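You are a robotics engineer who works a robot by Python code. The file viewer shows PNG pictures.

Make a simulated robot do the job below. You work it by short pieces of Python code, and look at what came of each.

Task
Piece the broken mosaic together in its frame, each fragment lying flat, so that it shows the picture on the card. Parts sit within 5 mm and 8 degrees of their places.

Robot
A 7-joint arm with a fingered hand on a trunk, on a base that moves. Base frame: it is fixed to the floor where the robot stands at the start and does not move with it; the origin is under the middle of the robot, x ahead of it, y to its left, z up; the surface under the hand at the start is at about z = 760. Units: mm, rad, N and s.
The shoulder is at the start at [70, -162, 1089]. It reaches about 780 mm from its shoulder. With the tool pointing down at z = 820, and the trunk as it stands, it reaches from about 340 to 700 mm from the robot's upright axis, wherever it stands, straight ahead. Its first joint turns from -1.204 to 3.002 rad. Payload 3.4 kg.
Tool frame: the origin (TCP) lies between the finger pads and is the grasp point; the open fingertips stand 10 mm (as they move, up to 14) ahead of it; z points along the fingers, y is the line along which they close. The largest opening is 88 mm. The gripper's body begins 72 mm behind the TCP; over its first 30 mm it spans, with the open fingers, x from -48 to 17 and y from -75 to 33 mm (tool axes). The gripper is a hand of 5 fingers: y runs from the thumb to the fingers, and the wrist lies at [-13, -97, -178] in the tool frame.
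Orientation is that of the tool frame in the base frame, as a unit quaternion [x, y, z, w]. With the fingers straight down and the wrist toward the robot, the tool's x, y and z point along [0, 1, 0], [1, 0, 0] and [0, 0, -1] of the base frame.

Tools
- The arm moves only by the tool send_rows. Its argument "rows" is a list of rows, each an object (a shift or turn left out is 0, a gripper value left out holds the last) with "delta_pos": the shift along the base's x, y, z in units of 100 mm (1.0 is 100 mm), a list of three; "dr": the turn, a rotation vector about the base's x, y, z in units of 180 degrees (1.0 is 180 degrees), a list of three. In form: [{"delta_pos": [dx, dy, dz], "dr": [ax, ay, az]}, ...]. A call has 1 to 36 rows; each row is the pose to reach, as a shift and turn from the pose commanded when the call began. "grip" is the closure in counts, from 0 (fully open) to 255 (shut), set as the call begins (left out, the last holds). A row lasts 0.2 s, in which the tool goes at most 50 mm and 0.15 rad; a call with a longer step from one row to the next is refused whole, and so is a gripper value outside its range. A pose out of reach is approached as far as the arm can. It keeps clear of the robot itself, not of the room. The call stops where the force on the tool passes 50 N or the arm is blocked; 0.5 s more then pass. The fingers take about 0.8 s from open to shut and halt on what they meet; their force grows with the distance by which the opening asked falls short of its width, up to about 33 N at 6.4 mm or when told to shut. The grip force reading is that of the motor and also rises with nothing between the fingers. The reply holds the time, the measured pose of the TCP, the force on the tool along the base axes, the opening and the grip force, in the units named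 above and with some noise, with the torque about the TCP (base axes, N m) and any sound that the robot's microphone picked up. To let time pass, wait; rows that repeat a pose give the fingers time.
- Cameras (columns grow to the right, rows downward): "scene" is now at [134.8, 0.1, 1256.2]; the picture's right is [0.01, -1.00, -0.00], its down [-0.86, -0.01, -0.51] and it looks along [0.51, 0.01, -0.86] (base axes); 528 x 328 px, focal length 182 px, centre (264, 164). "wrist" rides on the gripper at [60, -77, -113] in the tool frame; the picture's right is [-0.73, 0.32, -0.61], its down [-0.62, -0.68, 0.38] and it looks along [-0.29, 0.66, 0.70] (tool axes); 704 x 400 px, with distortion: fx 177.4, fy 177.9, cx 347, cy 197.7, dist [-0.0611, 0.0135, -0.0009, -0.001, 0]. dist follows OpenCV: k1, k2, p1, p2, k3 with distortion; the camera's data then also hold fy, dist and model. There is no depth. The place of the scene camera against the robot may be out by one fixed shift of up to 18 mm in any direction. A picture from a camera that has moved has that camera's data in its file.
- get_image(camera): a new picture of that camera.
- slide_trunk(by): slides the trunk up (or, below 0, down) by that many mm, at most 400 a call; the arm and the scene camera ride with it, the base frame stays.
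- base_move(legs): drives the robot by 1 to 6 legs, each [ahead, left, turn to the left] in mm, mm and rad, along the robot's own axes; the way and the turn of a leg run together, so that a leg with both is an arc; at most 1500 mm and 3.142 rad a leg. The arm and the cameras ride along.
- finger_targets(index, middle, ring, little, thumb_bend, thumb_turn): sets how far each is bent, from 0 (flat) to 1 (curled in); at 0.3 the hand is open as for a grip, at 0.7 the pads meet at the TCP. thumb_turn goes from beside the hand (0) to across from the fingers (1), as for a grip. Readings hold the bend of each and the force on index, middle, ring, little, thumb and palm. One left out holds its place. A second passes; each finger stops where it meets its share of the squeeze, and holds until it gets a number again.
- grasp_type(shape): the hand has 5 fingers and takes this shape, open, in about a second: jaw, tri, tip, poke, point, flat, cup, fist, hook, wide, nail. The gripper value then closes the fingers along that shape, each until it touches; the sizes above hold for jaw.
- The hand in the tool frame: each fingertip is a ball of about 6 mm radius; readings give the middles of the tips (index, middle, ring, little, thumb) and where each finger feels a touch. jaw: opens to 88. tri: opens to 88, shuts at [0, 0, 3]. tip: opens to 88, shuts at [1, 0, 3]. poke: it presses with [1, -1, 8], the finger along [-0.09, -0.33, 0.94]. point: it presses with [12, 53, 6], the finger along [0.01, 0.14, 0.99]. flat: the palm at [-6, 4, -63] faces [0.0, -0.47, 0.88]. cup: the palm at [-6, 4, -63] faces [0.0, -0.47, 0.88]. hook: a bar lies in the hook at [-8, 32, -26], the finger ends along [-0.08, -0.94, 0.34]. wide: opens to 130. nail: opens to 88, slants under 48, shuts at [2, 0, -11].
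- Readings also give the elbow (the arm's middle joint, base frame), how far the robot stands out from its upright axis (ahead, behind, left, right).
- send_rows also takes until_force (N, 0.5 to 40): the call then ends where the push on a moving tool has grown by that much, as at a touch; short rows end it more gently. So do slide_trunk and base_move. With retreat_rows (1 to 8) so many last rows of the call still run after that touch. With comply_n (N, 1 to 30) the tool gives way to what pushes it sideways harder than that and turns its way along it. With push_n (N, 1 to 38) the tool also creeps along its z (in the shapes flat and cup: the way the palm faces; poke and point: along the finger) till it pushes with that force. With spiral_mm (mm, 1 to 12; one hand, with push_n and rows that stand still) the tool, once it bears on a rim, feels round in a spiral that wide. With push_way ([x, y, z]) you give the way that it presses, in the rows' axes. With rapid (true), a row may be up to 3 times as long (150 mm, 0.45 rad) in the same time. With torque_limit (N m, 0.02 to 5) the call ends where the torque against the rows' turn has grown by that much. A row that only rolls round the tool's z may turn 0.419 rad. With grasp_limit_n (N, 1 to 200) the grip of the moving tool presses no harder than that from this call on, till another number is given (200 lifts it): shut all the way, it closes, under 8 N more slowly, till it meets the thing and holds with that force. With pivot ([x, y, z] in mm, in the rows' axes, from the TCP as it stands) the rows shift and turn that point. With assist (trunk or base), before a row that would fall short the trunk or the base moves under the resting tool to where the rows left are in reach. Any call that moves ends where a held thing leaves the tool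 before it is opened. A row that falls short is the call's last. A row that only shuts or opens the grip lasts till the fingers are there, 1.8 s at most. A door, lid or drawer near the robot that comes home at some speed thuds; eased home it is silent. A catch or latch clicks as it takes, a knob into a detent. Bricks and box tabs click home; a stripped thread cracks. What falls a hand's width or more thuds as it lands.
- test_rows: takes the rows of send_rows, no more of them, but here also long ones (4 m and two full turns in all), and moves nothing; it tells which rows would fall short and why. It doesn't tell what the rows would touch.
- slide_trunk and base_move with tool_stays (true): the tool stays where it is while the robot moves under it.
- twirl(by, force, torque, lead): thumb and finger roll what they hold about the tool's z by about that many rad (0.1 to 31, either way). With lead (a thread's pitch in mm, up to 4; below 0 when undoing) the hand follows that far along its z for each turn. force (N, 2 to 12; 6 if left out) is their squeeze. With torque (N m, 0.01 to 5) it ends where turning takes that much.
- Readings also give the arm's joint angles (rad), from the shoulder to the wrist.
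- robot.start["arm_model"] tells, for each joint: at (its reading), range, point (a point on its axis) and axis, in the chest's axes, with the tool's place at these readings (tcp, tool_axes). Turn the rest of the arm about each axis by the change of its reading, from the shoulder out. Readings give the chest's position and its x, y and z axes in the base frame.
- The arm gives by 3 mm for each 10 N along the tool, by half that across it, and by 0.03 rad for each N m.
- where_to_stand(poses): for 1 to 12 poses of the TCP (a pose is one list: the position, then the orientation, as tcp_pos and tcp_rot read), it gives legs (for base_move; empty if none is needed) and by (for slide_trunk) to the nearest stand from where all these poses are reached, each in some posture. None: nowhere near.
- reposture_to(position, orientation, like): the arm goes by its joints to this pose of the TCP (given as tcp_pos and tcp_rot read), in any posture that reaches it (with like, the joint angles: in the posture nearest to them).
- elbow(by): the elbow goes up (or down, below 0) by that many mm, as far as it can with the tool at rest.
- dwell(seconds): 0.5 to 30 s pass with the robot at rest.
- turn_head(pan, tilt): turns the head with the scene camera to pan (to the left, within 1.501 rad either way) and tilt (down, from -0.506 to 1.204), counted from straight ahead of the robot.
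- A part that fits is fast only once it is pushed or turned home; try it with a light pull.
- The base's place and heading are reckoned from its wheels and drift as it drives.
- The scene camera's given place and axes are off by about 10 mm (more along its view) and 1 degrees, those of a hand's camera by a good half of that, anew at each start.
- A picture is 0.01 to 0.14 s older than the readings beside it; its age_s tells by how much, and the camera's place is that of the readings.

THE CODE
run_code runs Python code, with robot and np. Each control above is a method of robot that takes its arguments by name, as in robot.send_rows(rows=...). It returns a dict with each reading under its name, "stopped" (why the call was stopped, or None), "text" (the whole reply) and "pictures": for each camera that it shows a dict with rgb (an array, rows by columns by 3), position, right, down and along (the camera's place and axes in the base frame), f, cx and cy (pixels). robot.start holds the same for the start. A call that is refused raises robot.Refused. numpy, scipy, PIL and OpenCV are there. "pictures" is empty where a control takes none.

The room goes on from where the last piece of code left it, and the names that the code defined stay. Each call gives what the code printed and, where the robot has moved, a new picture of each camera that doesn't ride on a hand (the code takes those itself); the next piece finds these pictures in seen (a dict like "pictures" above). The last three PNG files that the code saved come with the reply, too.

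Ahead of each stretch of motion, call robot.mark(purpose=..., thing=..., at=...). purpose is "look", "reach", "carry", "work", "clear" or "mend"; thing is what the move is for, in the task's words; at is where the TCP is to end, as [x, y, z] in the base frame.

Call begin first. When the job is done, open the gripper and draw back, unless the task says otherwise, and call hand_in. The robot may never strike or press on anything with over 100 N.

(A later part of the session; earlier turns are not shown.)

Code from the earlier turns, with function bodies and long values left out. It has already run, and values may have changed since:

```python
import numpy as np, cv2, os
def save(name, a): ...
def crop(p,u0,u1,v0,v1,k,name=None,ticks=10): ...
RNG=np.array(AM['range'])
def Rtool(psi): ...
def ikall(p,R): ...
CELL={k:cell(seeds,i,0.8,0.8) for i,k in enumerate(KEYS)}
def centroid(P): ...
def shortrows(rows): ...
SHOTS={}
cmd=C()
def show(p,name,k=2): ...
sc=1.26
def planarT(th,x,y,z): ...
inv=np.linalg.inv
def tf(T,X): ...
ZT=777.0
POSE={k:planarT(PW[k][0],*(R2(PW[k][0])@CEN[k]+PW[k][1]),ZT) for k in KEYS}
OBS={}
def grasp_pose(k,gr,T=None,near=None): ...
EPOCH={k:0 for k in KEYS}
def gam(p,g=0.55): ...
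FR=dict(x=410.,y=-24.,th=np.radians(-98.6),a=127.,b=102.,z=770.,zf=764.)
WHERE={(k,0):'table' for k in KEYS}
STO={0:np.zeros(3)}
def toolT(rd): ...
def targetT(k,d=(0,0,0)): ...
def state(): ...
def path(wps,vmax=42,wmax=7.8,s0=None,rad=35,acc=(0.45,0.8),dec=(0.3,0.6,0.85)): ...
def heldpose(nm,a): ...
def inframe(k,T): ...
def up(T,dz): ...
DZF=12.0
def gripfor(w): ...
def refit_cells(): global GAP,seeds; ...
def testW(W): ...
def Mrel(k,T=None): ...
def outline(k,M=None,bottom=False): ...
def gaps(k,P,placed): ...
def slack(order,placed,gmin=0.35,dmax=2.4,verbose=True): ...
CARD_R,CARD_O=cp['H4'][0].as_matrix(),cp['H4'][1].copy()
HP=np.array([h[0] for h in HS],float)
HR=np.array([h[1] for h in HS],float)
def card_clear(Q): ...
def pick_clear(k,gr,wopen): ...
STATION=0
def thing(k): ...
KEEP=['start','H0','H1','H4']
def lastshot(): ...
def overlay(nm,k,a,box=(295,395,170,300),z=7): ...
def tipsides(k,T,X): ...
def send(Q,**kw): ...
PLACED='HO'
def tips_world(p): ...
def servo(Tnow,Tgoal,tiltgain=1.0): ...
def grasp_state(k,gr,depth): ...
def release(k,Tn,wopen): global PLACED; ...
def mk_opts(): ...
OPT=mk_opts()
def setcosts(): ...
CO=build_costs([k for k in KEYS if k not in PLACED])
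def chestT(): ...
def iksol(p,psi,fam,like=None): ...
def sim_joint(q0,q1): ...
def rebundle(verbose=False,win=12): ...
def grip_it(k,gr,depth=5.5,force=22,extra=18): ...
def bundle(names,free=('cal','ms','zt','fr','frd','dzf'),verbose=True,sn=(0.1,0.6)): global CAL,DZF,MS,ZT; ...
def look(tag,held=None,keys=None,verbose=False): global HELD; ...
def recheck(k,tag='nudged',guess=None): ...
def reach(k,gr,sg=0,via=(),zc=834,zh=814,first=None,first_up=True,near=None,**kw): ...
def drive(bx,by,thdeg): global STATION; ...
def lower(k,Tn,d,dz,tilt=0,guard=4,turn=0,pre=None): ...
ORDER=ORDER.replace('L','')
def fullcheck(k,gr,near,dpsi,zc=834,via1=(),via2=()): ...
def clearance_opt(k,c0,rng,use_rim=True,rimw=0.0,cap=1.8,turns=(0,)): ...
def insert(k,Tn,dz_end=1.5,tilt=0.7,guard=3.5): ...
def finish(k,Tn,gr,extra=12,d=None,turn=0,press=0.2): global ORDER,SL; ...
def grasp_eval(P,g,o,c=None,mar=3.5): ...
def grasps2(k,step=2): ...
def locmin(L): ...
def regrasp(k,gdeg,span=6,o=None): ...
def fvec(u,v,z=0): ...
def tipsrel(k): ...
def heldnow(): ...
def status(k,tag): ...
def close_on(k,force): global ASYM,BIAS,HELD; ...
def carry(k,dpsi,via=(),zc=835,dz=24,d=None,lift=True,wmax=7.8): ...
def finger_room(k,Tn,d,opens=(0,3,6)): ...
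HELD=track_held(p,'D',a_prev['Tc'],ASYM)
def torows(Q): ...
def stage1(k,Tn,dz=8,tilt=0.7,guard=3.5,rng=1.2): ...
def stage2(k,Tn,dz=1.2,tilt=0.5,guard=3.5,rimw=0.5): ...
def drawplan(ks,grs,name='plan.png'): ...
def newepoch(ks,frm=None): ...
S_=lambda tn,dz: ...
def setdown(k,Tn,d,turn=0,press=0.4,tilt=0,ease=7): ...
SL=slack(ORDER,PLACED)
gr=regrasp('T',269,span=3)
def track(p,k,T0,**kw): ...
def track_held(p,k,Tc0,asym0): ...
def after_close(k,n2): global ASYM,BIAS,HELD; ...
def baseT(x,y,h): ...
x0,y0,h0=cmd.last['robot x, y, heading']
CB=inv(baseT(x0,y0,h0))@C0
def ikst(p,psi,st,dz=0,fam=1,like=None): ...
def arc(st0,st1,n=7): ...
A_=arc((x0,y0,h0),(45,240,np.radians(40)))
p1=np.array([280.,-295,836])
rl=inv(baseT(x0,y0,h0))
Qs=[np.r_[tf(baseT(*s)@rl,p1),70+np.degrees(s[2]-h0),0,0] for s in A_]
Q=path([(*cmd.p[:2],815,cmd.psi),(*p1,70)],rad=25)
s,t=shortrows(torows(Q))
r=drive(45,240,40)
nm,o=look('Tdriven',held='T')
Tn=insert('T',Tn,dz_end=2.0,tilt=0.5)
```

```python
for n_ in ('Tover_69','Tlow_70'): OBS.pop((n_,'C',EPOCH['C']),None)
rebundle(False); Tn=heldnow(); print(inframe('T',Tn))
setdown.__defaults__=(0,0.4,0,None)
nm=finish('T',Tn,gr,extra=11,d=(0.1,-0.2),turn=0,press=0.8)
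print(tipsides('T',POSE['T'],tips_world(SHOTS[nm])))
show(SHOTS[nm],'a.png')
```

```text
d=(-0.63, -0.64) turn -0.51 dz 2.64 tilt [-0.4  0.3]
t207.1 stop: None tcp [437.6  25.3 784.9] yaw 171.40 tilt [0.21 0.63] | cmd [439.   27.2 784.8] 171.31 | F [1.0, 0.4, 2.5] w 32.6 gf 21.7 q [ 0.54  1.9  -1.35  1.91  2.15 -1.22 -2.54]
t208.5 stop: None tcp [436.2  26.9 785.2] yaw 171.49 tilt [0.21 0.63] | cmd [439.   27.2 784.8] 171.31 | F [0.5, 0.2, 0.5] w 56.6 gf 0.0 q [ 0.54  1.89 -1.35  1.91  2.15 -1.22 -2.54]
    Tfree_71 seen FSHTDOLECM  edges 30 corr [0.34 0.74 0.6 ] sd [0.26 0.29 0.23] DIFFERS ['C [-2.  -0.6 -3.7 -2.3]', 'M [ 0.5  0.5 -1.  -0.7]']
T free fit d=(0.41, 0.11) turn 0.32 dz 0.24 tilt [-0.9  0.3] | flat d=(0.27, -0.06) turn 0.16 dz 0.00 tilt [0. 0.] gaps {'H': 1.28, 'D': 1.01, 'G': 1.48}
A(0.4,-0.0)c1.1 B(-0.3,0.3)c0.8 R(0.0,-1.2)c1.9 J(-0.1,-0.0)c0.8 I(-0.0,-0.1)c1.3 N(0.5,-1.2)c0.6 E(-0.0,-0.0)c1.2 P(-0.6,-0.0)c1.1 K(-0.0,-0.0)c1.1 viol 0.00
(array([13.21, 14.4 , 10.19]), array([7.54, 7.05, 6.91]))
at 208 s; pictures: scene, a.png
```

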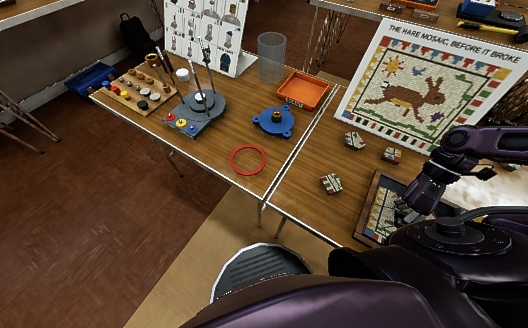

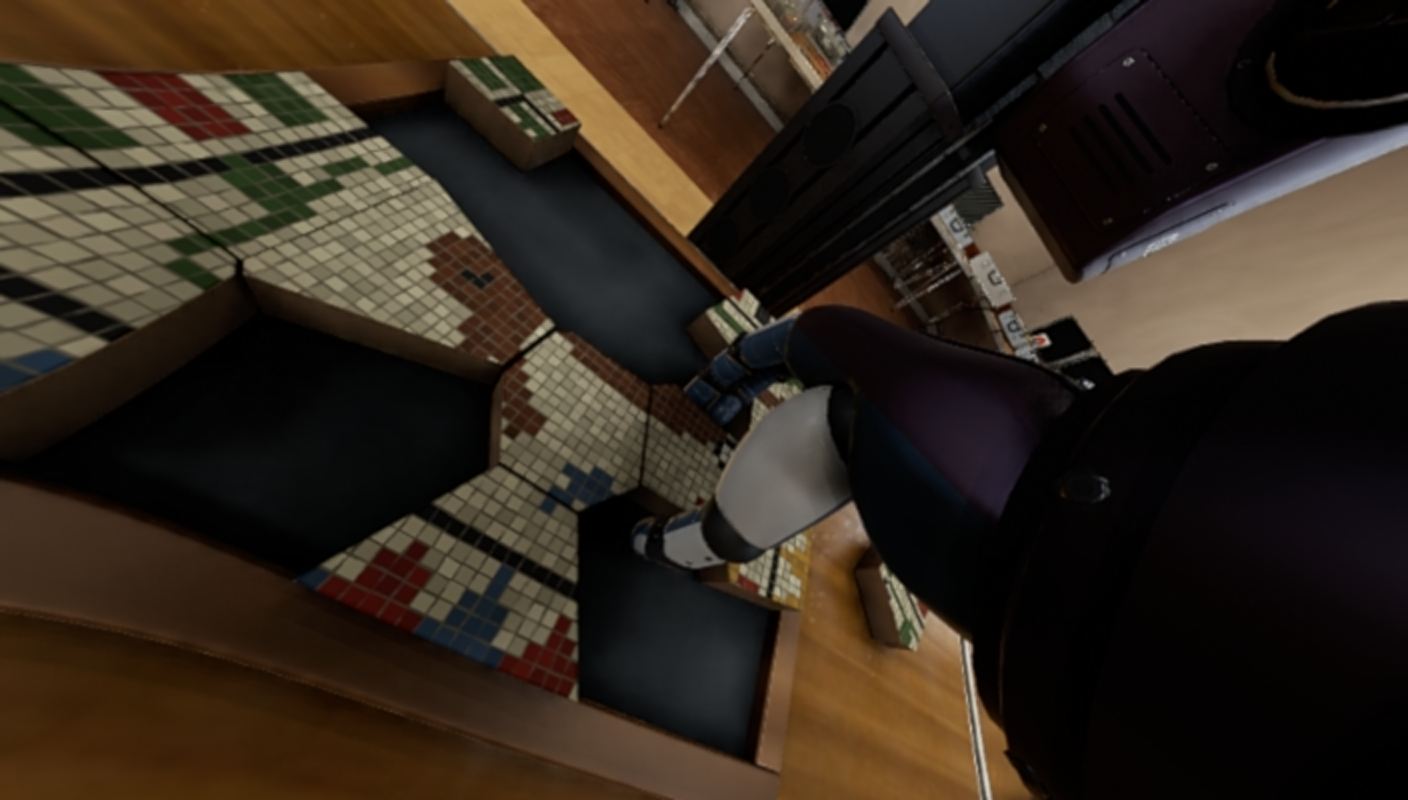

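```python
OBS.pop((nm,'C',EPOCH['C']),None)
x0,y0,h0=cmd.last['robot x, y, heading']; ST=(x0,y0,h0)
def listopts(k,st=None,dzs=(0,)):
    st=ST if st is None else st
    for a in OPT[k]:
        xy,a1=grasp_pose(k,a,near=0); xy2,a2=grasp_pose(k,a,targetT(k),0)
        print('g%3d an%4.1f o%3.0f ve%3.0f w%3.0f sl%5.2f %s cost%4.1f'%(np.degrees(a['g'])+.5,a['an'],a['o'],a['ve'],a['w'],a['slope'],'V' if a['vertex'] else ' ',a['cost']),''.join(sorted(a['bl']&set(PLACED))).ljust(3),'yaw %4d>%4d'%(a1,a2),' '.join('%.2f/%.2f'%(ikst((*xy,777),a1,st,dz)[1],ikst((*xy2,800),a2,st,dz)[1]) for dz in dzs))
listopts('A',dzs=(0,-90,80))
drawplan('A',[regrasp('A',99)])
```

```text
Traceback (most recent call last):
  File "code136", line 8, in <module>
    listopts('A',dzs=(0,-90,80))
    ~~~~~~~~^^^^^^^^^^^^^^^^^^^^
  File "code136", line 7, in listopts
    print('g%3d an%4.1f o%3.0f ve%3.0f w%3.0f sl%5.2f %s cost%4.1f'%(np.degrees(a['g'])+.5,a['an'],a['o'],a['ve'],a['w'],a['slope'],'V' if a['vertex'] else ' ',a['cost']),''.join(sorted(a['bl']&set(PLACED))).ljust(3),'yaw %4d>%4d'%(a1,a2),' '.join('%.2f/%.2f'%(ikst((*xy,777),a1,st,dz)[1],ikst((*xy2,800),a2,st,dz)[1]) for dz in dzs))
                                                                                                          ~^^^^^^
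KeyError: 've'
at 208 s; pictures: none, as the robot has not moved
```

```python
def listopts(k,st=None,dzs=(0,)):
    st=ST if st is None else st
    for a in CO[k]['L']:
        xy,a1=grasp_pose(k,a,near=0); xy2,a2=grasp_pose(k,a,targetT(k),0)
        print('g%3d an%4.1f o%3.0f w%3.0f sl%5.2f %s cost%4.1f'%(np.degrees(a['g'])+.5,a['an'],a['o'],a['w'],a.get('slope',0),'V' if a.get('vertex') else ' ',a['cost']),''.join(sorted(a['bl']&set(PLACED))).ljust(3),'yaw %4d>%4d'%(a1,a2),' '.join('%.2f/%.2f'%(ikst((*xy,777),a1,st,dz)[1],ikst((*xy2,800),a2,st,dz)[1]) for dz in dzs))
listopts('A',dzs=(0,-90,80))
P=CELL['A']; c=centroid(P)
for gd in range(0,360,3):
    L=[a for oo in np.arange(-8,8.1,1) for a in [grasp_eval(P,np.radians(gd),oo,c,2.5)] if a]
    if L:
        a=min(L,key=lambda a:a['an']+0.8*abs(a['o']))
        if a['an']<24: print(gd,'an%.1f o%.0f ve%.1f w%.0f sl%.2f V%d tilt%.0f'%(a['an'],a['o'],a['ve'],a['w'],a['slope'],a['vertex'],a['tilt']),end=' | ')
drawplan('A',[regrasp('A',99)])
```

```text
g 96 an15.2 o  0 w 54 sl 0.00   cost15.2 O   yaw  113>  -1 0.34/0.29 0.17/0.16 0.39/0.30
g 99 an12.2 o  0 w 54 sl 0.00   cost13.6 FO  yaw  116>   1 0.33/0.28 0.17/0.17 0.35/0.30
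g174 an16.9 o  0 w 62 sl 0.00   cost17.1 FS  yaw -168>  76 -1.00/0.29 -1.00/0.28 -1.00/0.29
g279 an12.2 o  0 w 54 sl 0.00   cost12.2 O   yaw  -63>-178 0.05/0.12 0.13/0.12 0.11/0.10
g282 an12.0 o  0 w 54 sl 0.00   cost12.0 O   yaw  -60>-175 0.05/0.14 0.13/0.14 0.12/0.12
15 an21.0 o-7 ve2.9 w67 sl-0.45 V0 tilt20 | 18 an17.5 o-5 ve3.1 w68 sl-0.45 V0 tilt17 | 21 an14.1 o-3 ve3.3 w69 sl-0.44 V0 tilt14 | 24 an14.4 o-1 ve3.5 w70 sl-0.44 V0 tilt14 | 27 an17.9 o0 ve4.1 w71 sl-0.45 V0 tilt17 | 30 an21.5 o-1 ve2.8 w72 sl-0.45 V0 tilt20 | 90 an23.5 o0 ve10.1 w56 sl-0.39 V0 tilt21 | 93 an19.8 o0 ve8.2 w55 sl-0.38 V0 tilt18 | 96 an16.1 o0 ve6.4 w55 sl-0.38 V0 tilt15 | 99 an12.6 o0 ve4.5 w56 sl-0.38 V0 tilt12 | 102 an12.3 o0 ve2.6 w56 sl-0.38 V0 tilt12 | 105 an16.0 o-2 ve2.6 w56 sl-0.38 V0 tilt15 | 108 an19.8 o-4 ve2.7 w56 sl-0.38 V0 tilt18 | 111 an23.6 o-6 ve2.7 w56 sl-0.39 V0 tilt21 | 120 an9.0 o0 ve3.6 w55 sl0.23 V1 tilt36 | 123 an13.2 o0 ve3.9 w56 sl0.21 V1 tilt33 | 126 an16.9 o-1 ve2.8 w57 sl0.19 V1 tilt36 | 135 an23.8 o5 ve3.4 w56 sl0.83 V0 tilt24 | 168 an22.6 o0 ve3.9 w64 sl-0.61 V0 tilt22 | 171 an19.2 o0 ve6.1 w64 sl-0.60 V0 tilt19 | 174 an17.8 o0 ve6.4 w64 sl-0.60 V0 tilt18 | 177 an21.4 o0 ve4.3 w65 sl-0.61 V0 tilt21 | 183 an8.1 o8 ve2.8 w66 sl-0.06 V1 tilt32 | 186 an4.7 o6 ve2.9 w66 sl-0.08 V1 tilt30 | 189 an3.2 o4 ve3.0 w66 sl-0.09 V1 tilt33 | 192 an6.5 o2 ve3.1 w66 sl-0.11 V1 tilt36 | 204 an14.3 o8 ve3.1 w67 sl0.44 V0 tilt14 | 207 an17.7 o6 ve3.3 w67 sl0.45 V0 tilt17 | 210 an21.2 o4 ve3.5 w68 sl0.45 V0 tilt20 | 270 an23.8 o0 ve10.4 w58 sl0.39 V0 tilt21 | 273 an20.1 o0 ve12.4 w57 sl0.38 V0 tilt18 | 276 an16.4 o0 ve13.8 w57 sl0.38 V0 tilt15 | 279 an12.7 o0 ve12.0 w56 sl0.38 V0 tilt12 | 282 an12.2 o0 ve10.1 w56 sl0.38 V0 tilt12 | 285 an15.8 o0 ve8.2 w55 sl0.38 V0 tilt15 | 288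 an19.4 o0 ve6.3 w56 sl0.38 V0 tilt18 | 291 an23.2 o0 ve4.2 w56 sl0.39 V0 tilt21 | 315 an24.0 o0 ve5.5 w61 sl-0.83 V0 tilt24 | 348 an23.1 o7 ve3.5 w61 sl0.61 V0 tilt22 | 351 an19.4 o4 ve2.5 w62 sl0.60 V0 tilt19 | 354 an17.7 o2 ve2.7 w63 sl0.60 V0 tilt18 | 357 an21.1 o0 ve2.8 w64 sl0.61 V0 tilt21 | A g100 an11.4 o0 ve4 w56 slope -0.38 FO
at 208 s; pictures: plan.png
```

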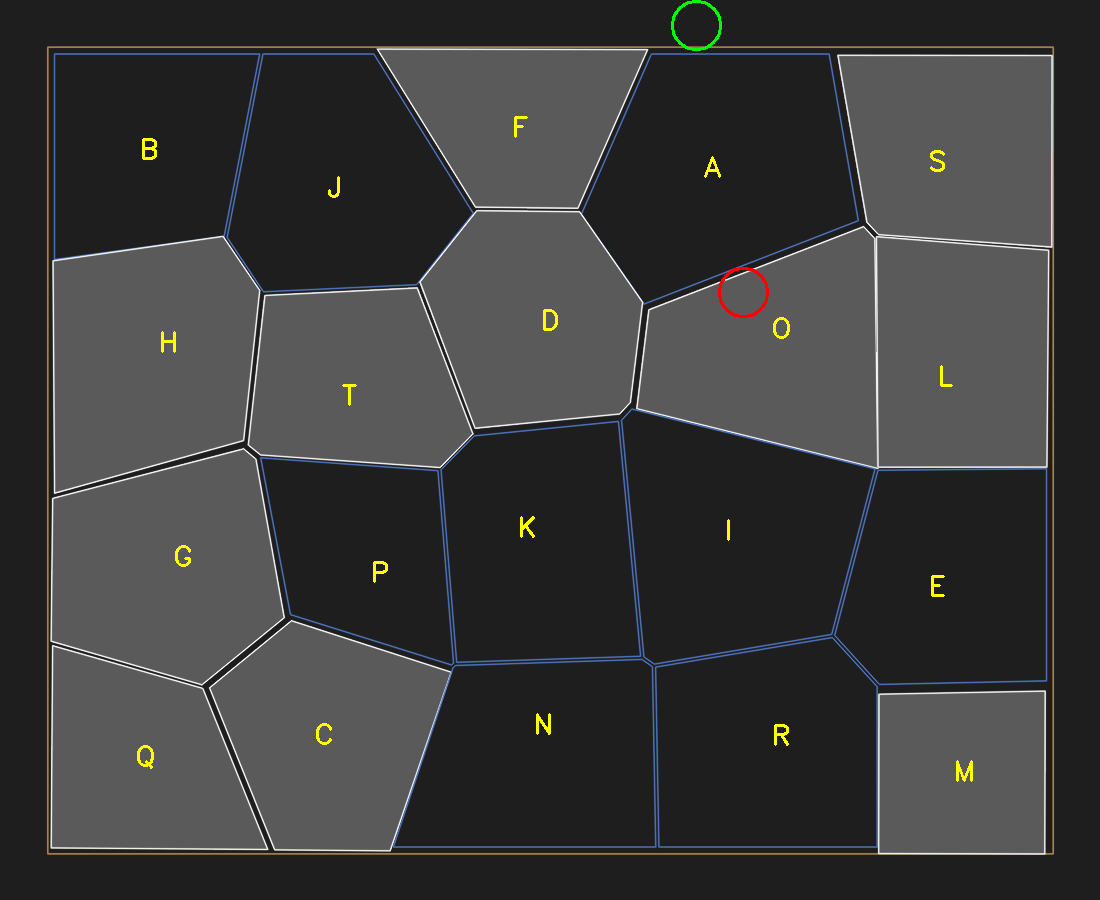

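```python
Fold=planarT(-1.726216,407.965,-29.131,0); CARD_F=inv(Fold)@np.block([[CARD_R,CARD_O[:,None]],[np.zeros((1,3)),np.ones((1,1))]])
def upd_card():
    global CARD_O,CARD_R
    T=planarT(FR['th'],FR['x'],FR['y'],0)@CARD_F; CARD_O,CARD_R=T[:3,3].copy(),T[:3,:3].copy()
upd_card(); print(CARD_O,{k:POSE[k][:2,3].round() for k in ORDER})
gr=regrasp('A',100,span=2,o=0.); fullcheck('A',gr,116,-115)
nm,o=reach('A',gr,near=116)
print(pick_clear('A',gr,gr['w']+18))
show(SHOTS[nm],'a.png')
```

```text
[760.34  93.69 885.37] {'A': array([627., 186.]), 'B': array([619.,  62.]), 'R': array([ 435., -339.]), 'J': array([ 752., -286.]), 'I': array([ 764., -171.]), 'N': array([ 669., -370.]), 'E': array([440., 217.]), 'P': array([ 544., -360.]), 'K': array([ 758., -411.])}
A g100 an11.4 o0 ve4 w56 slope -0.38 FO
A 118>3 [625. 187.] [479. -73.] True 
rows 11 card clearance 41 every row is in reach
t211.2 stop: None tcp [625.6 187.4 814.7] yaw 117.88 tilt [-0.03 -0.36] | cmd [627.2 188.9 814. ] 117.68 | F [0.1, 0.2, -0.1] w 56.6 gf 0.1 q [ 0.66  1.38 -0.8   1.32  2.11 -1.37 -1.56]
    Ahov_72 seen BAHE  edges 7 corr [-0.15 -0.54 -0.08] sd [0.26 0.3  0.24] 
(62.1, 'B')
at 211 s; pictures: scene, a.png
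```

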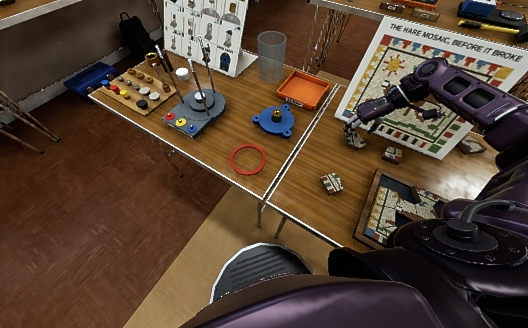

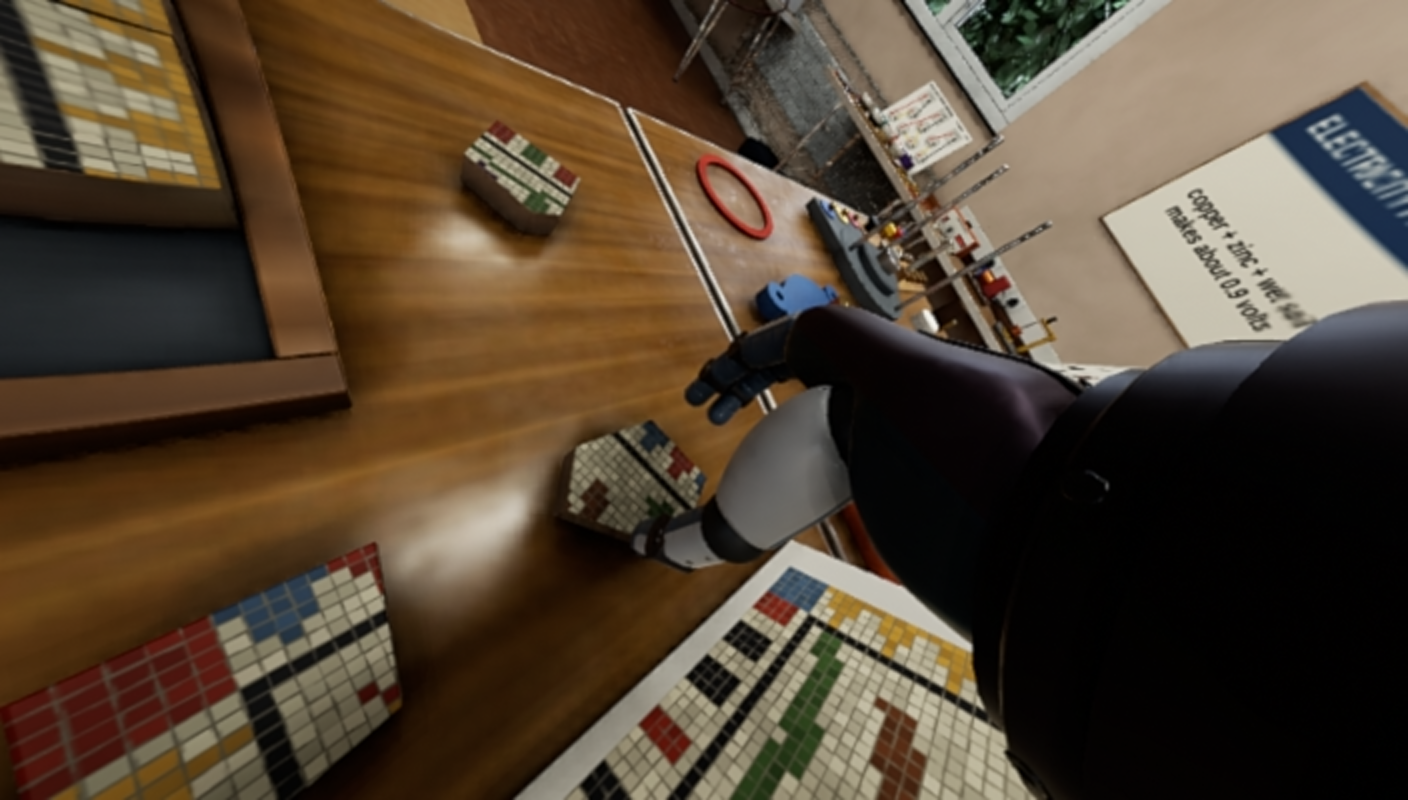

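```python
refit_cells()
gr=regrasp('A',100,span=1,o=0.)
n2=grip_it('A',gr,depth=5.0,force=200)
print(SHOTS[n2]['read']['fingertips'])
save('a.png',overlay(n2,'A',HELD,box=(270,410,160,300),z=7))
```

```text
inset inner/border [0.33 0.4 ] pts {'B': 66, 'J': 16, 'F': 30, 'A': 220, 'S': 59, 'H': 26, 'T': 102, 'D': 227, 'O': 67, 'L': 164, 'G': 100, 'P': 100, 'K': 16, 'I': 6, 'E': 237, 'Q': 80, 'C': 133, 'N': 56, 'R': 10, 'M': 19} max shift 0.1
A g100 an11.4 o0 ve4 w56 slope -0.38 FO
descend by [  1.3   0.1 -38.8  -0.3   0.    0. ] finger clearance (62.1, 'B')
t212.5 stop: None tcp [626.1 188.7 775.6] yaw 117.29 tilt [-0.08 -0.14] | cmd [628.5 189.  775.2] 117.41 | F [0.3, 1.3, 0.2] w 74.6 gf 0.0 q [ 0.61  1.33 -0.81  1.25  2.1  -1.31 -1.63]
t214.7 stop: None tcp [626.2 188.7 775.7] yaw 117.29 tilt [-0.06 -0.25] | cmd [628.5 189.  775.2] 117.41 | F [-1.0, -0.5, -0.1] w 37.6 gf 32.8 q [ 0.61  1.33 -0.81  1.25  2.1  -1.31 -1.62]
    Agrip_73 seen BAE  edges 5 corr [-0.15 -0.02 -0.32] sd [0.26 0.29 0.22] 
fingers [16.1, 16.0, 0.0, 0.0, 32.3, 0.0] in tool th -169.97 xyz [ 0.31 -2.69 -2.11] tilt [ 0.2 -0.3] side [3.7 3.6 1.8] depth [4.9 5.7 5.2] pushed [-0.31 -0.65 -0.26] bias [-0.28 -0.22 -0.03  0.02  0.03 -0.04]
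[[7.2, 31.1, 2.7], [-8.1, 28.3, 3.4], [-21.5, -5.3, -51.6], [-30.0, -7.1, -56.7], [0.2, -29.2, 3.2]]
at 215 s; pictures: scene, a.png
```

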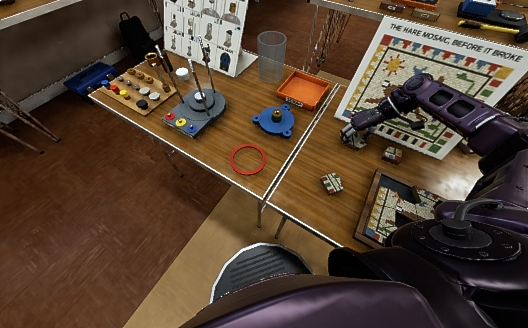

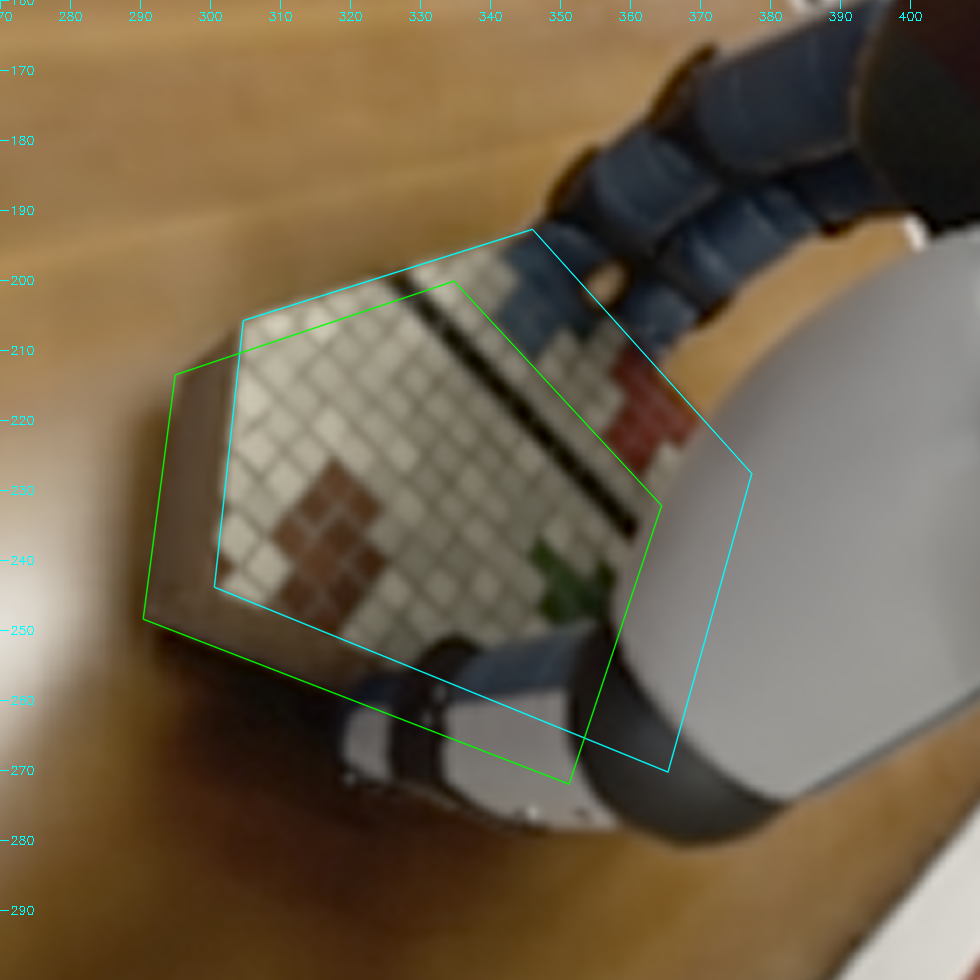

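```python
Tn=carry('A',-115)
finger_room('A',Tn,SL['A']['d']); print(SHOTS[lastshot()]['read']['fingertips'])
```

```text
rows 19 to [483.4 -74.8 787.2   2.4   0.    0. ] card clearance 47 every row is in reach
t218.9 stop: None tcp [481.6 -75.8 812.8] yaw 2.75 tilt [-0.08 -0.24] | cmd [483.4 -74.8 811.2] 2.42 | F [-0.3, 0.1, -1.1] w 35.8 gf 33.1 q [ 0.69  2.32 -1.93  2.14  2.42  0.29 -0.48]
held ncc 0.98 moved [-0.54 -6.52 -2.78 -6.43 -0.98 -1.06] tips side [2.6 3.7 2.8] depth [3.4 4.9 4. ]
    Aover_74 seen BFSHTDOLR  edges 11 corr [-0.03  0.26  2.01] sd [0.25 0.27 0.22] 
A d=(-4.63, -0.20) turn -1.40 dz 22.99 tilt [-3.9  0.1] gaps(bottom) {'O': 2.29, 'S': 4.99, 'F': -2.07, 'D': -3.2, 'rim_t': 1.36} in tool [ 6.8 -2.5 -1. ]
tip depth [3.2 4.8 4. ] room [[(13.5, 'F'), (13.6, 'F'), (14.2, 'F')], [(19.4, 'S'), (20.7, 'S'), (22.4, 'S')], [(0.0, 'O'), (0.0, 'O'), (0.0, 'O')]]
[[6.7, 29.0, 2.6], [-8.4, 27.0, 3.1], [-21.0, -4.5, -54.4], [-30.7, -5.0, -59.0], [0.1, -28.9, 2.2]]
at 219 s; pictures: scene
```

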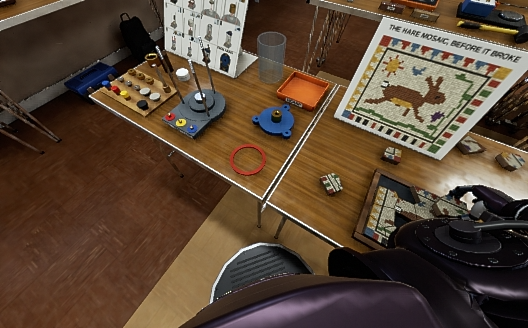

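```python
d1,tn,c1=clearance_opt('A',SL['A']['di'],1.2,True,0.0,turns=(-0.6,-0.3,0,0.3,0.6)); print(d1,tn,c1)
S_=lambda d,dz:servo(Tn,up(targetT('A',(*d,tn)),dz),1.0)
g=S_(d1,20.3); h=S_(d1,22.3); print((g-state()).round(1))
Q=np.array([(state()+h)/2,h,g]); s,t=shortrows(torows(Q)); assert not s,t
send(Q,until_force=3); Tn=status('A','level'); print(SHOTS[lastshot()]['read']['fingertips'])
```

```text
[0.87 0.61] 0 1.090999668224994
[ 0.3 -5.4 -3.1  1.4  3.9 -0.5]
t219.9 stop: None tcp [483.3 -81.2 809.4] yaw 4.11 tilt [0.51 3.91] | cmd [483.6 -80.2 808.1] 3.82 | F [-0.4, -0.2, -1.5] w 35.8 gf 33.0 q [ 0.92  2.37 -2.01  2.06  2.31  0.12 -0.45]
held ncc 0.98 moved [ 0.06  0.11  0.05 -0.    0.03 -0.05] tips side [2.5 3.6 2.9] depth [3.4 4.8 3.9]
    Alevel_75 seen BFSHTDOL  edges 11 corr [-0.56 -0.36 -0.1 ] sd [0.24 0.25 0.2 ] DIFFERS ['S [-0.5  0.9  0.7 -1.4]']
A d=(0.92, 1.39) turn 0.04 dz 19.89 tilt [ 0.2 -0. ] gaps(bottom) {'O': 2.76, 'S': 0.96, 'F': 1.58, 'D': 1.55, 'rim_t': 0.15} in tool [ 6.8 -2.5 -1. ]
[[6.7, 29.0, 2.6], [-8.4, 27.0, 3.1], [-21.0, -4.5, -54.4], [-30.7, -5.0, -59.0], [0.1, -28.9, 2.2]]
at 220 s; pictures: scene
```

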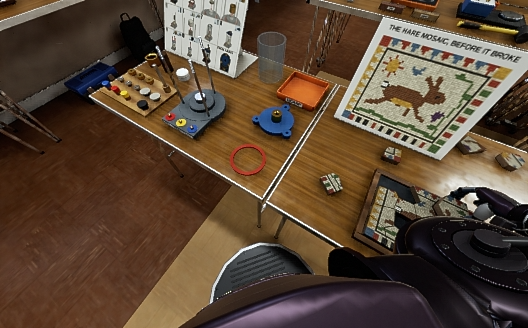

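```python
def dropdown(k,Tn,d,dz,turn=0,tilt=0.6,guard=3):
    S_=lambda z:servo(Tn,up(targetT(k,(*d,turn)),z),tilt); z0=(inv(targetT(k))@Tn)[2,3]
    zs=[z for z in (21.5,19.2,16.3) if z<z0+0.5]+[dz]
    Q=np.array([S_(z) for z in zs]); s,t=shortrows(torows(Q)); assert not s,t
    send(Q,until_force=guard); Tn=status(k,'in'); X=tips_world(SHOTS[lastshot()])
    print('tip bottoms over the tops',(X[:,2]-7.4-(ZT+DZF)).round(1)); return Tn
Tn=dropdown('A',Tn,(0.7,0.7),12.7)
```

```text
t221.1 stop: None tcp [480.1 -80.7 800.7] yaw 4.03 tilt [0.43 3.83] | cmd [483.  -79.9 800.9] 3.78 | F [0.6, -1.2, 0.4] w 35.8 gf 32.9 q [ 0.92  2.35 -2.03  2.06  2.3   0.13 -0.46]
held ncc 0.98 moved [-0.07 -0.01  0.2  -0.    0.07  0.01] tips side [2.5 3.5 2.9] depth [3.4 4.9 3.9]
    Ain_76 seen BFSHTDOL  edges 11 corr [-0.58 -0.12  0.55] sd [0.22 0.23 0.19] 
A d=(0.69, -0.15) turn 0.15 dz 13.40 tilt [ 0.1 -0.1] gaps(bottom) {'O': 1.36, 'L': 5.12, 'S': 1.38, 'F': 1.99, 'D': 0.49, 'rim_t': 1.63} in tool [ 6.8 -2.4 -1. ]
tip bottoms over the tops [3.5 2.  2.7]
at 221 s; pictures: scene
```

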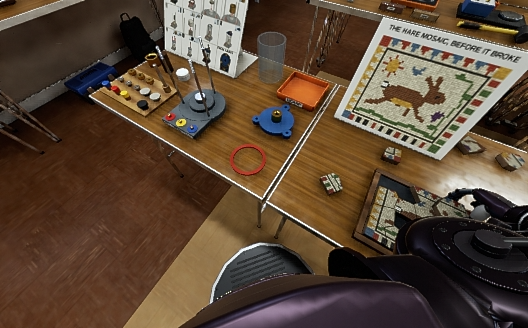

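```python
def letgo(k,Tn,wopen,d,dz,turn=0):
    global PLACED,ORDER,SL
    g=servo(Tn,up(targetT(k,(*d,turn)),dz),0); print('last shift',(g-state()).round(1))
    robot.mark(purpose='clear',thing=thing(k),at=[float(g[0]),float(g[1]),832.])
    r=send(np.array([g,g]),grip=gripfor(wopen)); print([l for l in r['text'].split('\n') if 'sound' in l or 'hear' in l])
    EPOCH[k]+=1; WHERE[(k,EPOCH[k])]='frame'; POSE[k]=targetT(k,(*d,turn))
    if k not in PLACED: PLACED+=k
    nm,o=look(k+'free'); KEEP.append(nm)
    print(k,'free fit',inframe(k,heldpose(nm,o[k])) if k in o else None,'| flat',inframe(k,POSE[k]),'gaps',gaps(k,outline(k,Mrel(k)),PLACED))
    ORDER=ORDER.replace(k,''); SL=slack(ORDER,PLACED) if ORDER else {}; return nm
nm=letgo('A',Tn,62,(0.7,0.8),12.2)
show(SHOTS[nm],'a.png'); save('b.png',crop(gam(SHOTS[nm],0.6),250,410,150,310,6))
```

```text
last shift [ 0.9 -0.1 -1.2 -0.1 -0.  -0. ]
t221.9 stop: None tcp [481.7 -80.7 801.9] yaw 3.63 tilt [0.28 3.98] | cmd [483.9 -80.1 799.7] 3.63 | F [0.7, -0.5, 0.8] w 68.0 gf 0.1 q [ 0.91  2.34 -2.03  2.05  2.31  0.14 -0.45]
[]
    Afree_77 seen BFASHTDL rej O(0.89,f0.84) edges 11 corr [ 0.66 -0.65  0.46] sd [0.22 0.22 0.18] 
A free fit d=(0.74, 0.35) turn 0.88 dz -0.34 tilt [ 0.  -0.3] | flat d=(0.67, 0.14) turn 0.88 dz 0.00 tilt [0. 0.] gaps {'O': 1.21, 'L': 5.72, 'S': 1.09, 'F': 1.68, 'D': 0.54, 'rim_t': 1.04}
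B(-0.2,0.4)c0.8 R(0.1,-1.2)c1.9 J(-0.2,0.0)c0.8 I(0.0,-0.1)c1.3 N(0.5,-1.2)c0.7 E(-0.0,-0.0)c1.2 P(-0.6,-0.0)c1.1 K(-0.0,-0.0)c1.1 viol 0.00
at 222 s; pictures: scene, a.png, b.png
```

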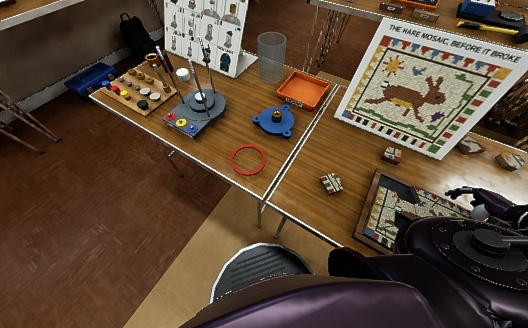

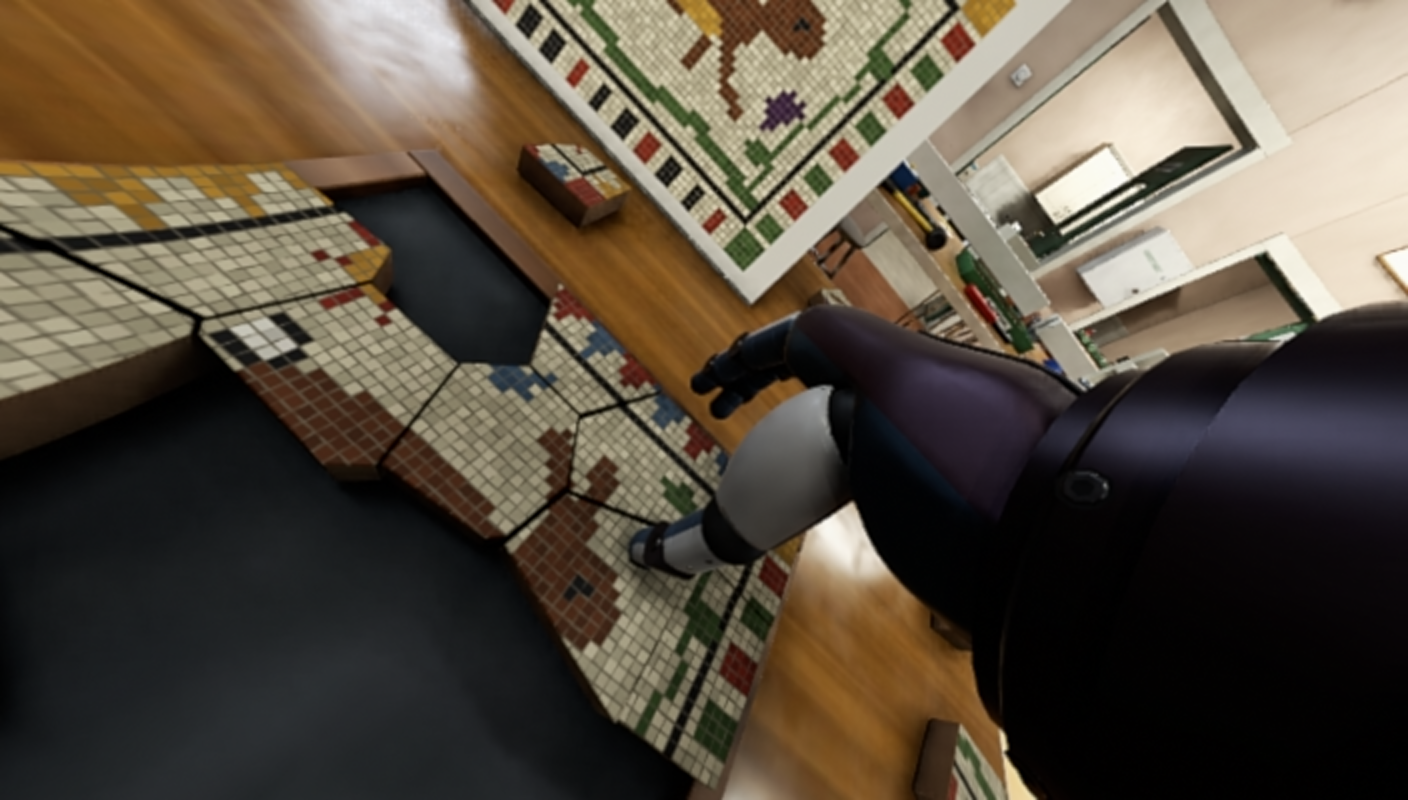

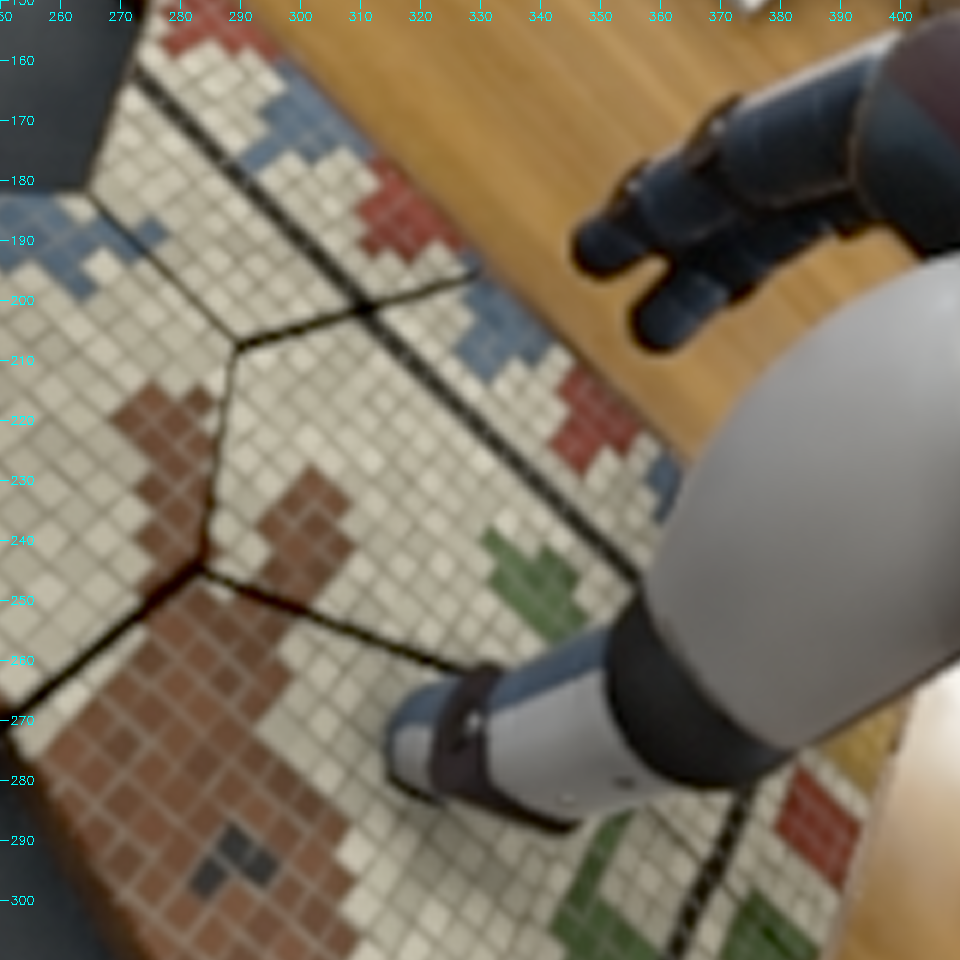

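```python
def ikst(p,psi,st,dz=0,fam=None,like=None):
    C=baseT(*st)@CB; C[2,3]+=dz; Ti=inv(C); q,m=ikall(tf(Ti,np.array(p,float)),Ti[:3,:3]@Rtool(np.radians(psi)))
    sel=(q[:,2]<0)&(q[:,4]>0.3); q,m=q[sel],m[sel]
    if not len(m): return None,-1
    i=m.argmax() if like is None else np.abs(q-like).sum(1).argmin(); return q[i],m[i]
listopts('B')
for gd,near,dp in ((174,-99,174),):
    gr=regrasp('B',gd); xy,a=grasp_pose('B',gr,near=near); print(xy,a,ikst((*xy,777),a,ST))
    print(testW([(*cmd.p[:2],834,cmd.psi),(*xy,834,a),(*xy,775,a)]), card_clear([np.r_[xy,776,a,0,0]]))
print(RNG.T)
```

```text
g  0 an 9.3 o  0 w 47 sl 0.00   cost 9.3     yaw   87> -97 0.55/-1.00
g  3 an12.3 o  0 w 47 sl 0.00   cost12.3     yaw   90> -94 0.52/-1.00
g 93 an 7.1 o  0 w 48 sl 0.00   cost 7.1 H   yaw -179>  -4 -1.00/0.03
g 96 an 6.0 o  0 w 48 sl 0.00   cost 6.0 H   yaw -176>  -1 -1.00/0.04
g174 an 6.0 o  0 w 46 sl 0.00   cost 6.0     yaw  -98>  76 0.22/0.48
g177 an 6.3 o  0 w 46 sl 0.00   cost 6.3     yaw  -95>  79 0.23/0.48
g273 an 7.1 o  0 w 48 sl 0.00   cost 7.1 H   yaw    0> 175 0.51/0.27
g276 an 6.0 o  0 w 48 sl 0.00   cost 6.0 H   yaw    3> 178 0.52/0.25
g354 an 6.0 o  0 w 46 sl 0.00   cost 6.0     yaw   81>-103 0.64/-1.00
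g357 an 6.3 o  0 w 46 sl 0.00   cost 6.3     yaw   84>-100 0.60/-1.00
B g174 an6.1 o0 ve13 w47 slope 0.19 J
[617.62  62.31] -98.40658682241406 (array([-0.93,  2.25, -0.17,  1.66,  1.79, -1.02,  2.77]), np.float64(0.22431636593269366))
(False, '[(551, -9, 834, -47), (618, 62, 834, -98)] (row 2: joint 2, 5 at its end (1 is at the shoulder); short by 13.0 mm and 0.122 rad; anot') 33.07076910642371
[[-1.15 -0.4  -2.57  0.03 -2.86 -1.41 -3.  ]
 [ 2.97  2.57  2.57  2.51  2.86  1.41  3.  ]]
at 222 s; pictures: scene
```

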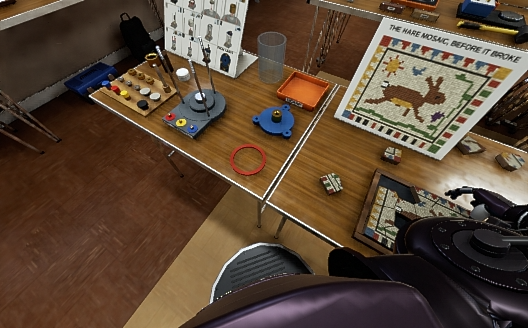

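```python
import itertools
gr=regrasp('B',175); xy,a=grasp_pose('B',gr,near=-98); print(cmd.last['joint angles'])
for via in [(560,40,0),(600,70,0),(560,80,0),(520,60,0),(560,60,20),(600,60,30),(540,100,-20),(580,120,-20),(500,100,0),(540,40,40)]:
    print(via,testW([(*cmd.p[:2],834,cmd.psi),(*via[:2],834,via[2]),(*xy,834,a),(*xy,775,a)]))
gr2=regrasp('B',275); fullcheck('B',gr2,3,175)
```

```text
B g174 an6.1 o0 ve13 w47 slope 0.19 J
[0.913, 2.344, -2.028, 2.053, 2.309, 0.14, -0.449]
(560, 40, 0) (False, '[(589, 51, 834, -49), (618, 62, 834, -98)] (row 3: joint 2, 5 at its end (1 is at the shoulder); short by 18.0 mm and 0.489 rad; anot')
(600, 70, 0) (False, '[(609, 66, 834, -49), (618, 62, 834, -98)] (row 3: joint 2, 5 at its end (1 is at the shoulder); short by 6.0 mm and 0.593 rad; anoth')
(560, 80, 0) (False, '[(589, 71, 834, -49), (618, 62, 834, -98)] (row 3: joint 2, 5 at its end (1 is at the shoulder); short by 21.0 mm and 0.628 rad; anot')
(520, 60, 0) (False, '[(569, 61, 834, -49), (618, 62, 834, -98)] (row 3: joint 2, 5 at its end (1 is at the shoulder); short by 31.0 mm and 0.559 rad; anot')
(560, 60, 20) (False, '[(589, 61, 834, -39), (618, 62, 834, -98)] (row 3: joint 2, 5 at its end (1 is at the shoulder); short by 11.0 mm and 0.384 rad; anot')
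(600, 60, 30) (False, '[(609, 61, 834, -34), (618, 62, 834, -98)] (row 3: joint 2, 5 at its end (1 is at the shoulder); short by 3.0 mm and 0.279 rad; anoth')
(540, 100, -20) (False, '[(540, 100, 834, -20), (579, 81, 834, -59)] (row 2: joint 2, 5 at its end (1 is at the shoulder); short by 33.0 mm and 0.07 rad; anoth')
(580, 120, -20) (False, '[(580, 120, 834, -20), (599, 91, 834, -59)] (row 2: joint 2, 5 at its end (1 is at the shoulder); short by 54.0 mm and 0.105 rad; anot')
(500, 100, 0) (False, '[(500, 100, 834, 0), (559, 81, 834, -49)] (row 2: joint 4, 5 at its end (1 is at the shoulder); short by 29.0 mm and 0.017 rad; anot')
(540, 40, 40) (True, '')
B g274 an4.0 o0 ve11 w49 slope 0.14 H
B 2>176 [618.  62.] [501.  69.] True
at 222 s; pictures: scene
```

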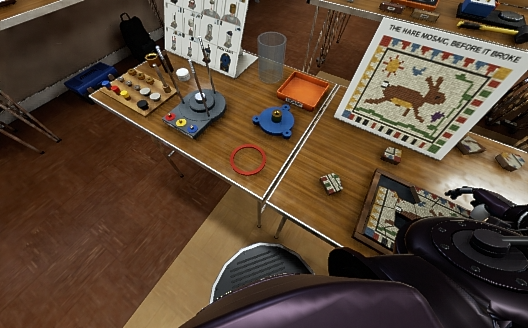

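```python
gr=regrasp('B',274,span=2,o=-0.5)
nm,o=reach('B',gr,near=3)
print(pick_clear('B',gr,gr['w']+18))
for k in 'AODFS': print(k,inframe(k,POSE[k]))
show(SHOTS[nm],'a.png')
```

```text
B g274 an4.0 o-0 ve11 w49 slope 0.14 H
rows 8 card clearance 15 every row is in reach
t224.0 stop: None tcp [617.9  61.8 814. ] yaw 1.62 tilt [-0.16  0.16] | cmd [620.2  62.9 814. ] 1.59 | F [0.4, 0.3, -0.7] w 63.1 gf 0.1 q [-0.53  2.31 -0.84  2.04  2.71  0.48  0.04]
    Bhov_78 seen B  edges 10 corr [-0.17  0.94  0.33] sd [0.25 0.27 0.37] 
(33.0, 'frame')
A d=(0.67, 0.13) turn 0.87 dz 0.00 tilt [0. 0.]
O d=(0.96, -0.76) turn -0.12 dz 0.00 tilt [0. 0.]
D d=(0.12, 1.07) turn -0.04 dz 0.00 tilt [0. 0.]
F d=(-0.20, 1.17) turn -0.09 dz 0.00 tilt [0. 0.]
S d=(1.36, -0.36) turn -0.08 dz 0.00 tilt [0. 0.]
at 224 s; pictures: scene, a.png
```

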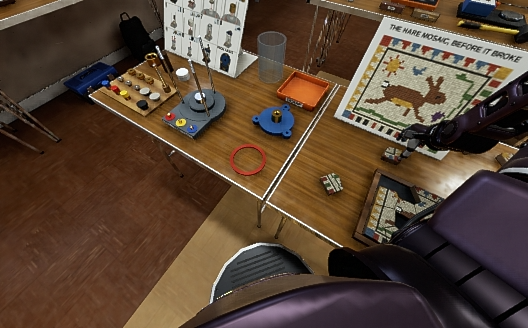

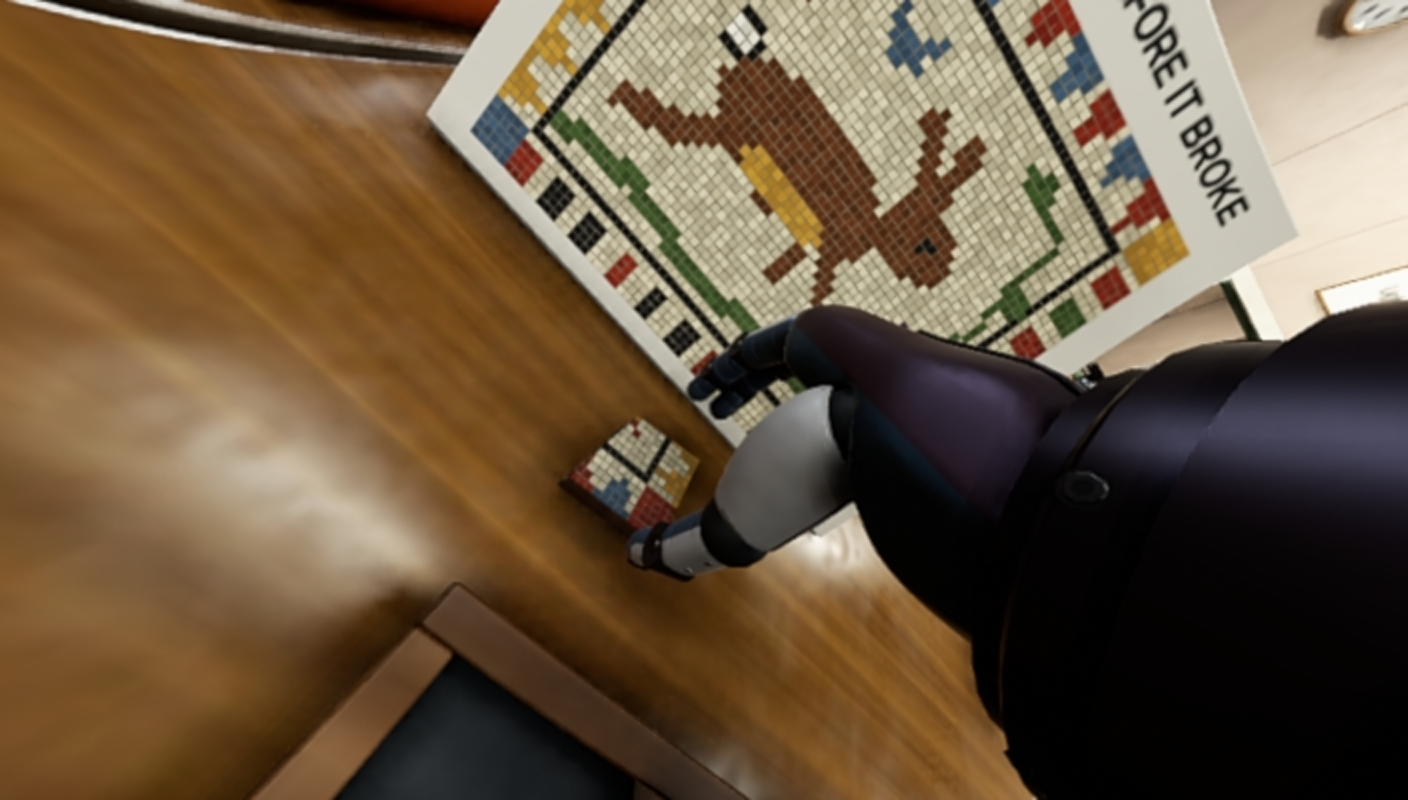

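```python
def card_dist(X):
    c=(np.atleast_2d(X)-CARD_O)@CARD_R
    return np.linalg.norm(np.stack([np.maximum(abs(c[:,0])-146*sc,0),np.maximum(np.maximum(c[:,1]-132*sc,-112*sc-c[:,1]),0),np.maximum(c[:,2],0)],1),axis=1)
r=cmd.last; E_=np.array(r['elbow']); W_=tf(toolT(r),np.array([-13,-97,-178.])); print(E_,W_,card_dist(np.linspace(E_,W_,6)).round())
print(HP,HR)
refit_cells(); gr=regrasp('B',274,span=2,o=-0.5)
```

```text
[ 451.5   60.1 1245.8] [521.82  45.57 992.23] [441. 403. 365. 328. 290. 253.]
[[   0.   45.    0.]
 [   0.  -45.    0.]
 [   0.   52.  -25.]
 [   0.  -48.  -30.]
 [   0.   45.  -55.]
 [ -25.   35.  -55.]
 [  -5.  -45.  -65.]
 [ -15.    0.  -85.]
 [ -15.  -45. -110.]
 [  60.  -77. -113.]
 [  30.  -85. -135.]
 [ -13.  -75. -150.]
 [ -13.  -97. -178.]] [ 9.  9. 16. 16. 20. 25. 25. 38. 42. 35. 35. 45. 55.]
inset inner/border [0.33 0.4 ] pts {'B': 105, 'J': 16, 'F': 30, 'A': 231, 'S': 59, 'H': 26, 'T': 102, 'D': 227, 'O': 67, 'L': 164, 'G': 100, 'P': 100, 'K': 16, 'I': 6, 'E': 247, 'Q': 80, 'C': 133, 'N': 56, 'R': 12, 'M': 19} max shift 0.1
B g274 an4.0 o-0 ve11 w49 slope 0.14 H
at 224 s; pictures: none, as the robot has not moved
```

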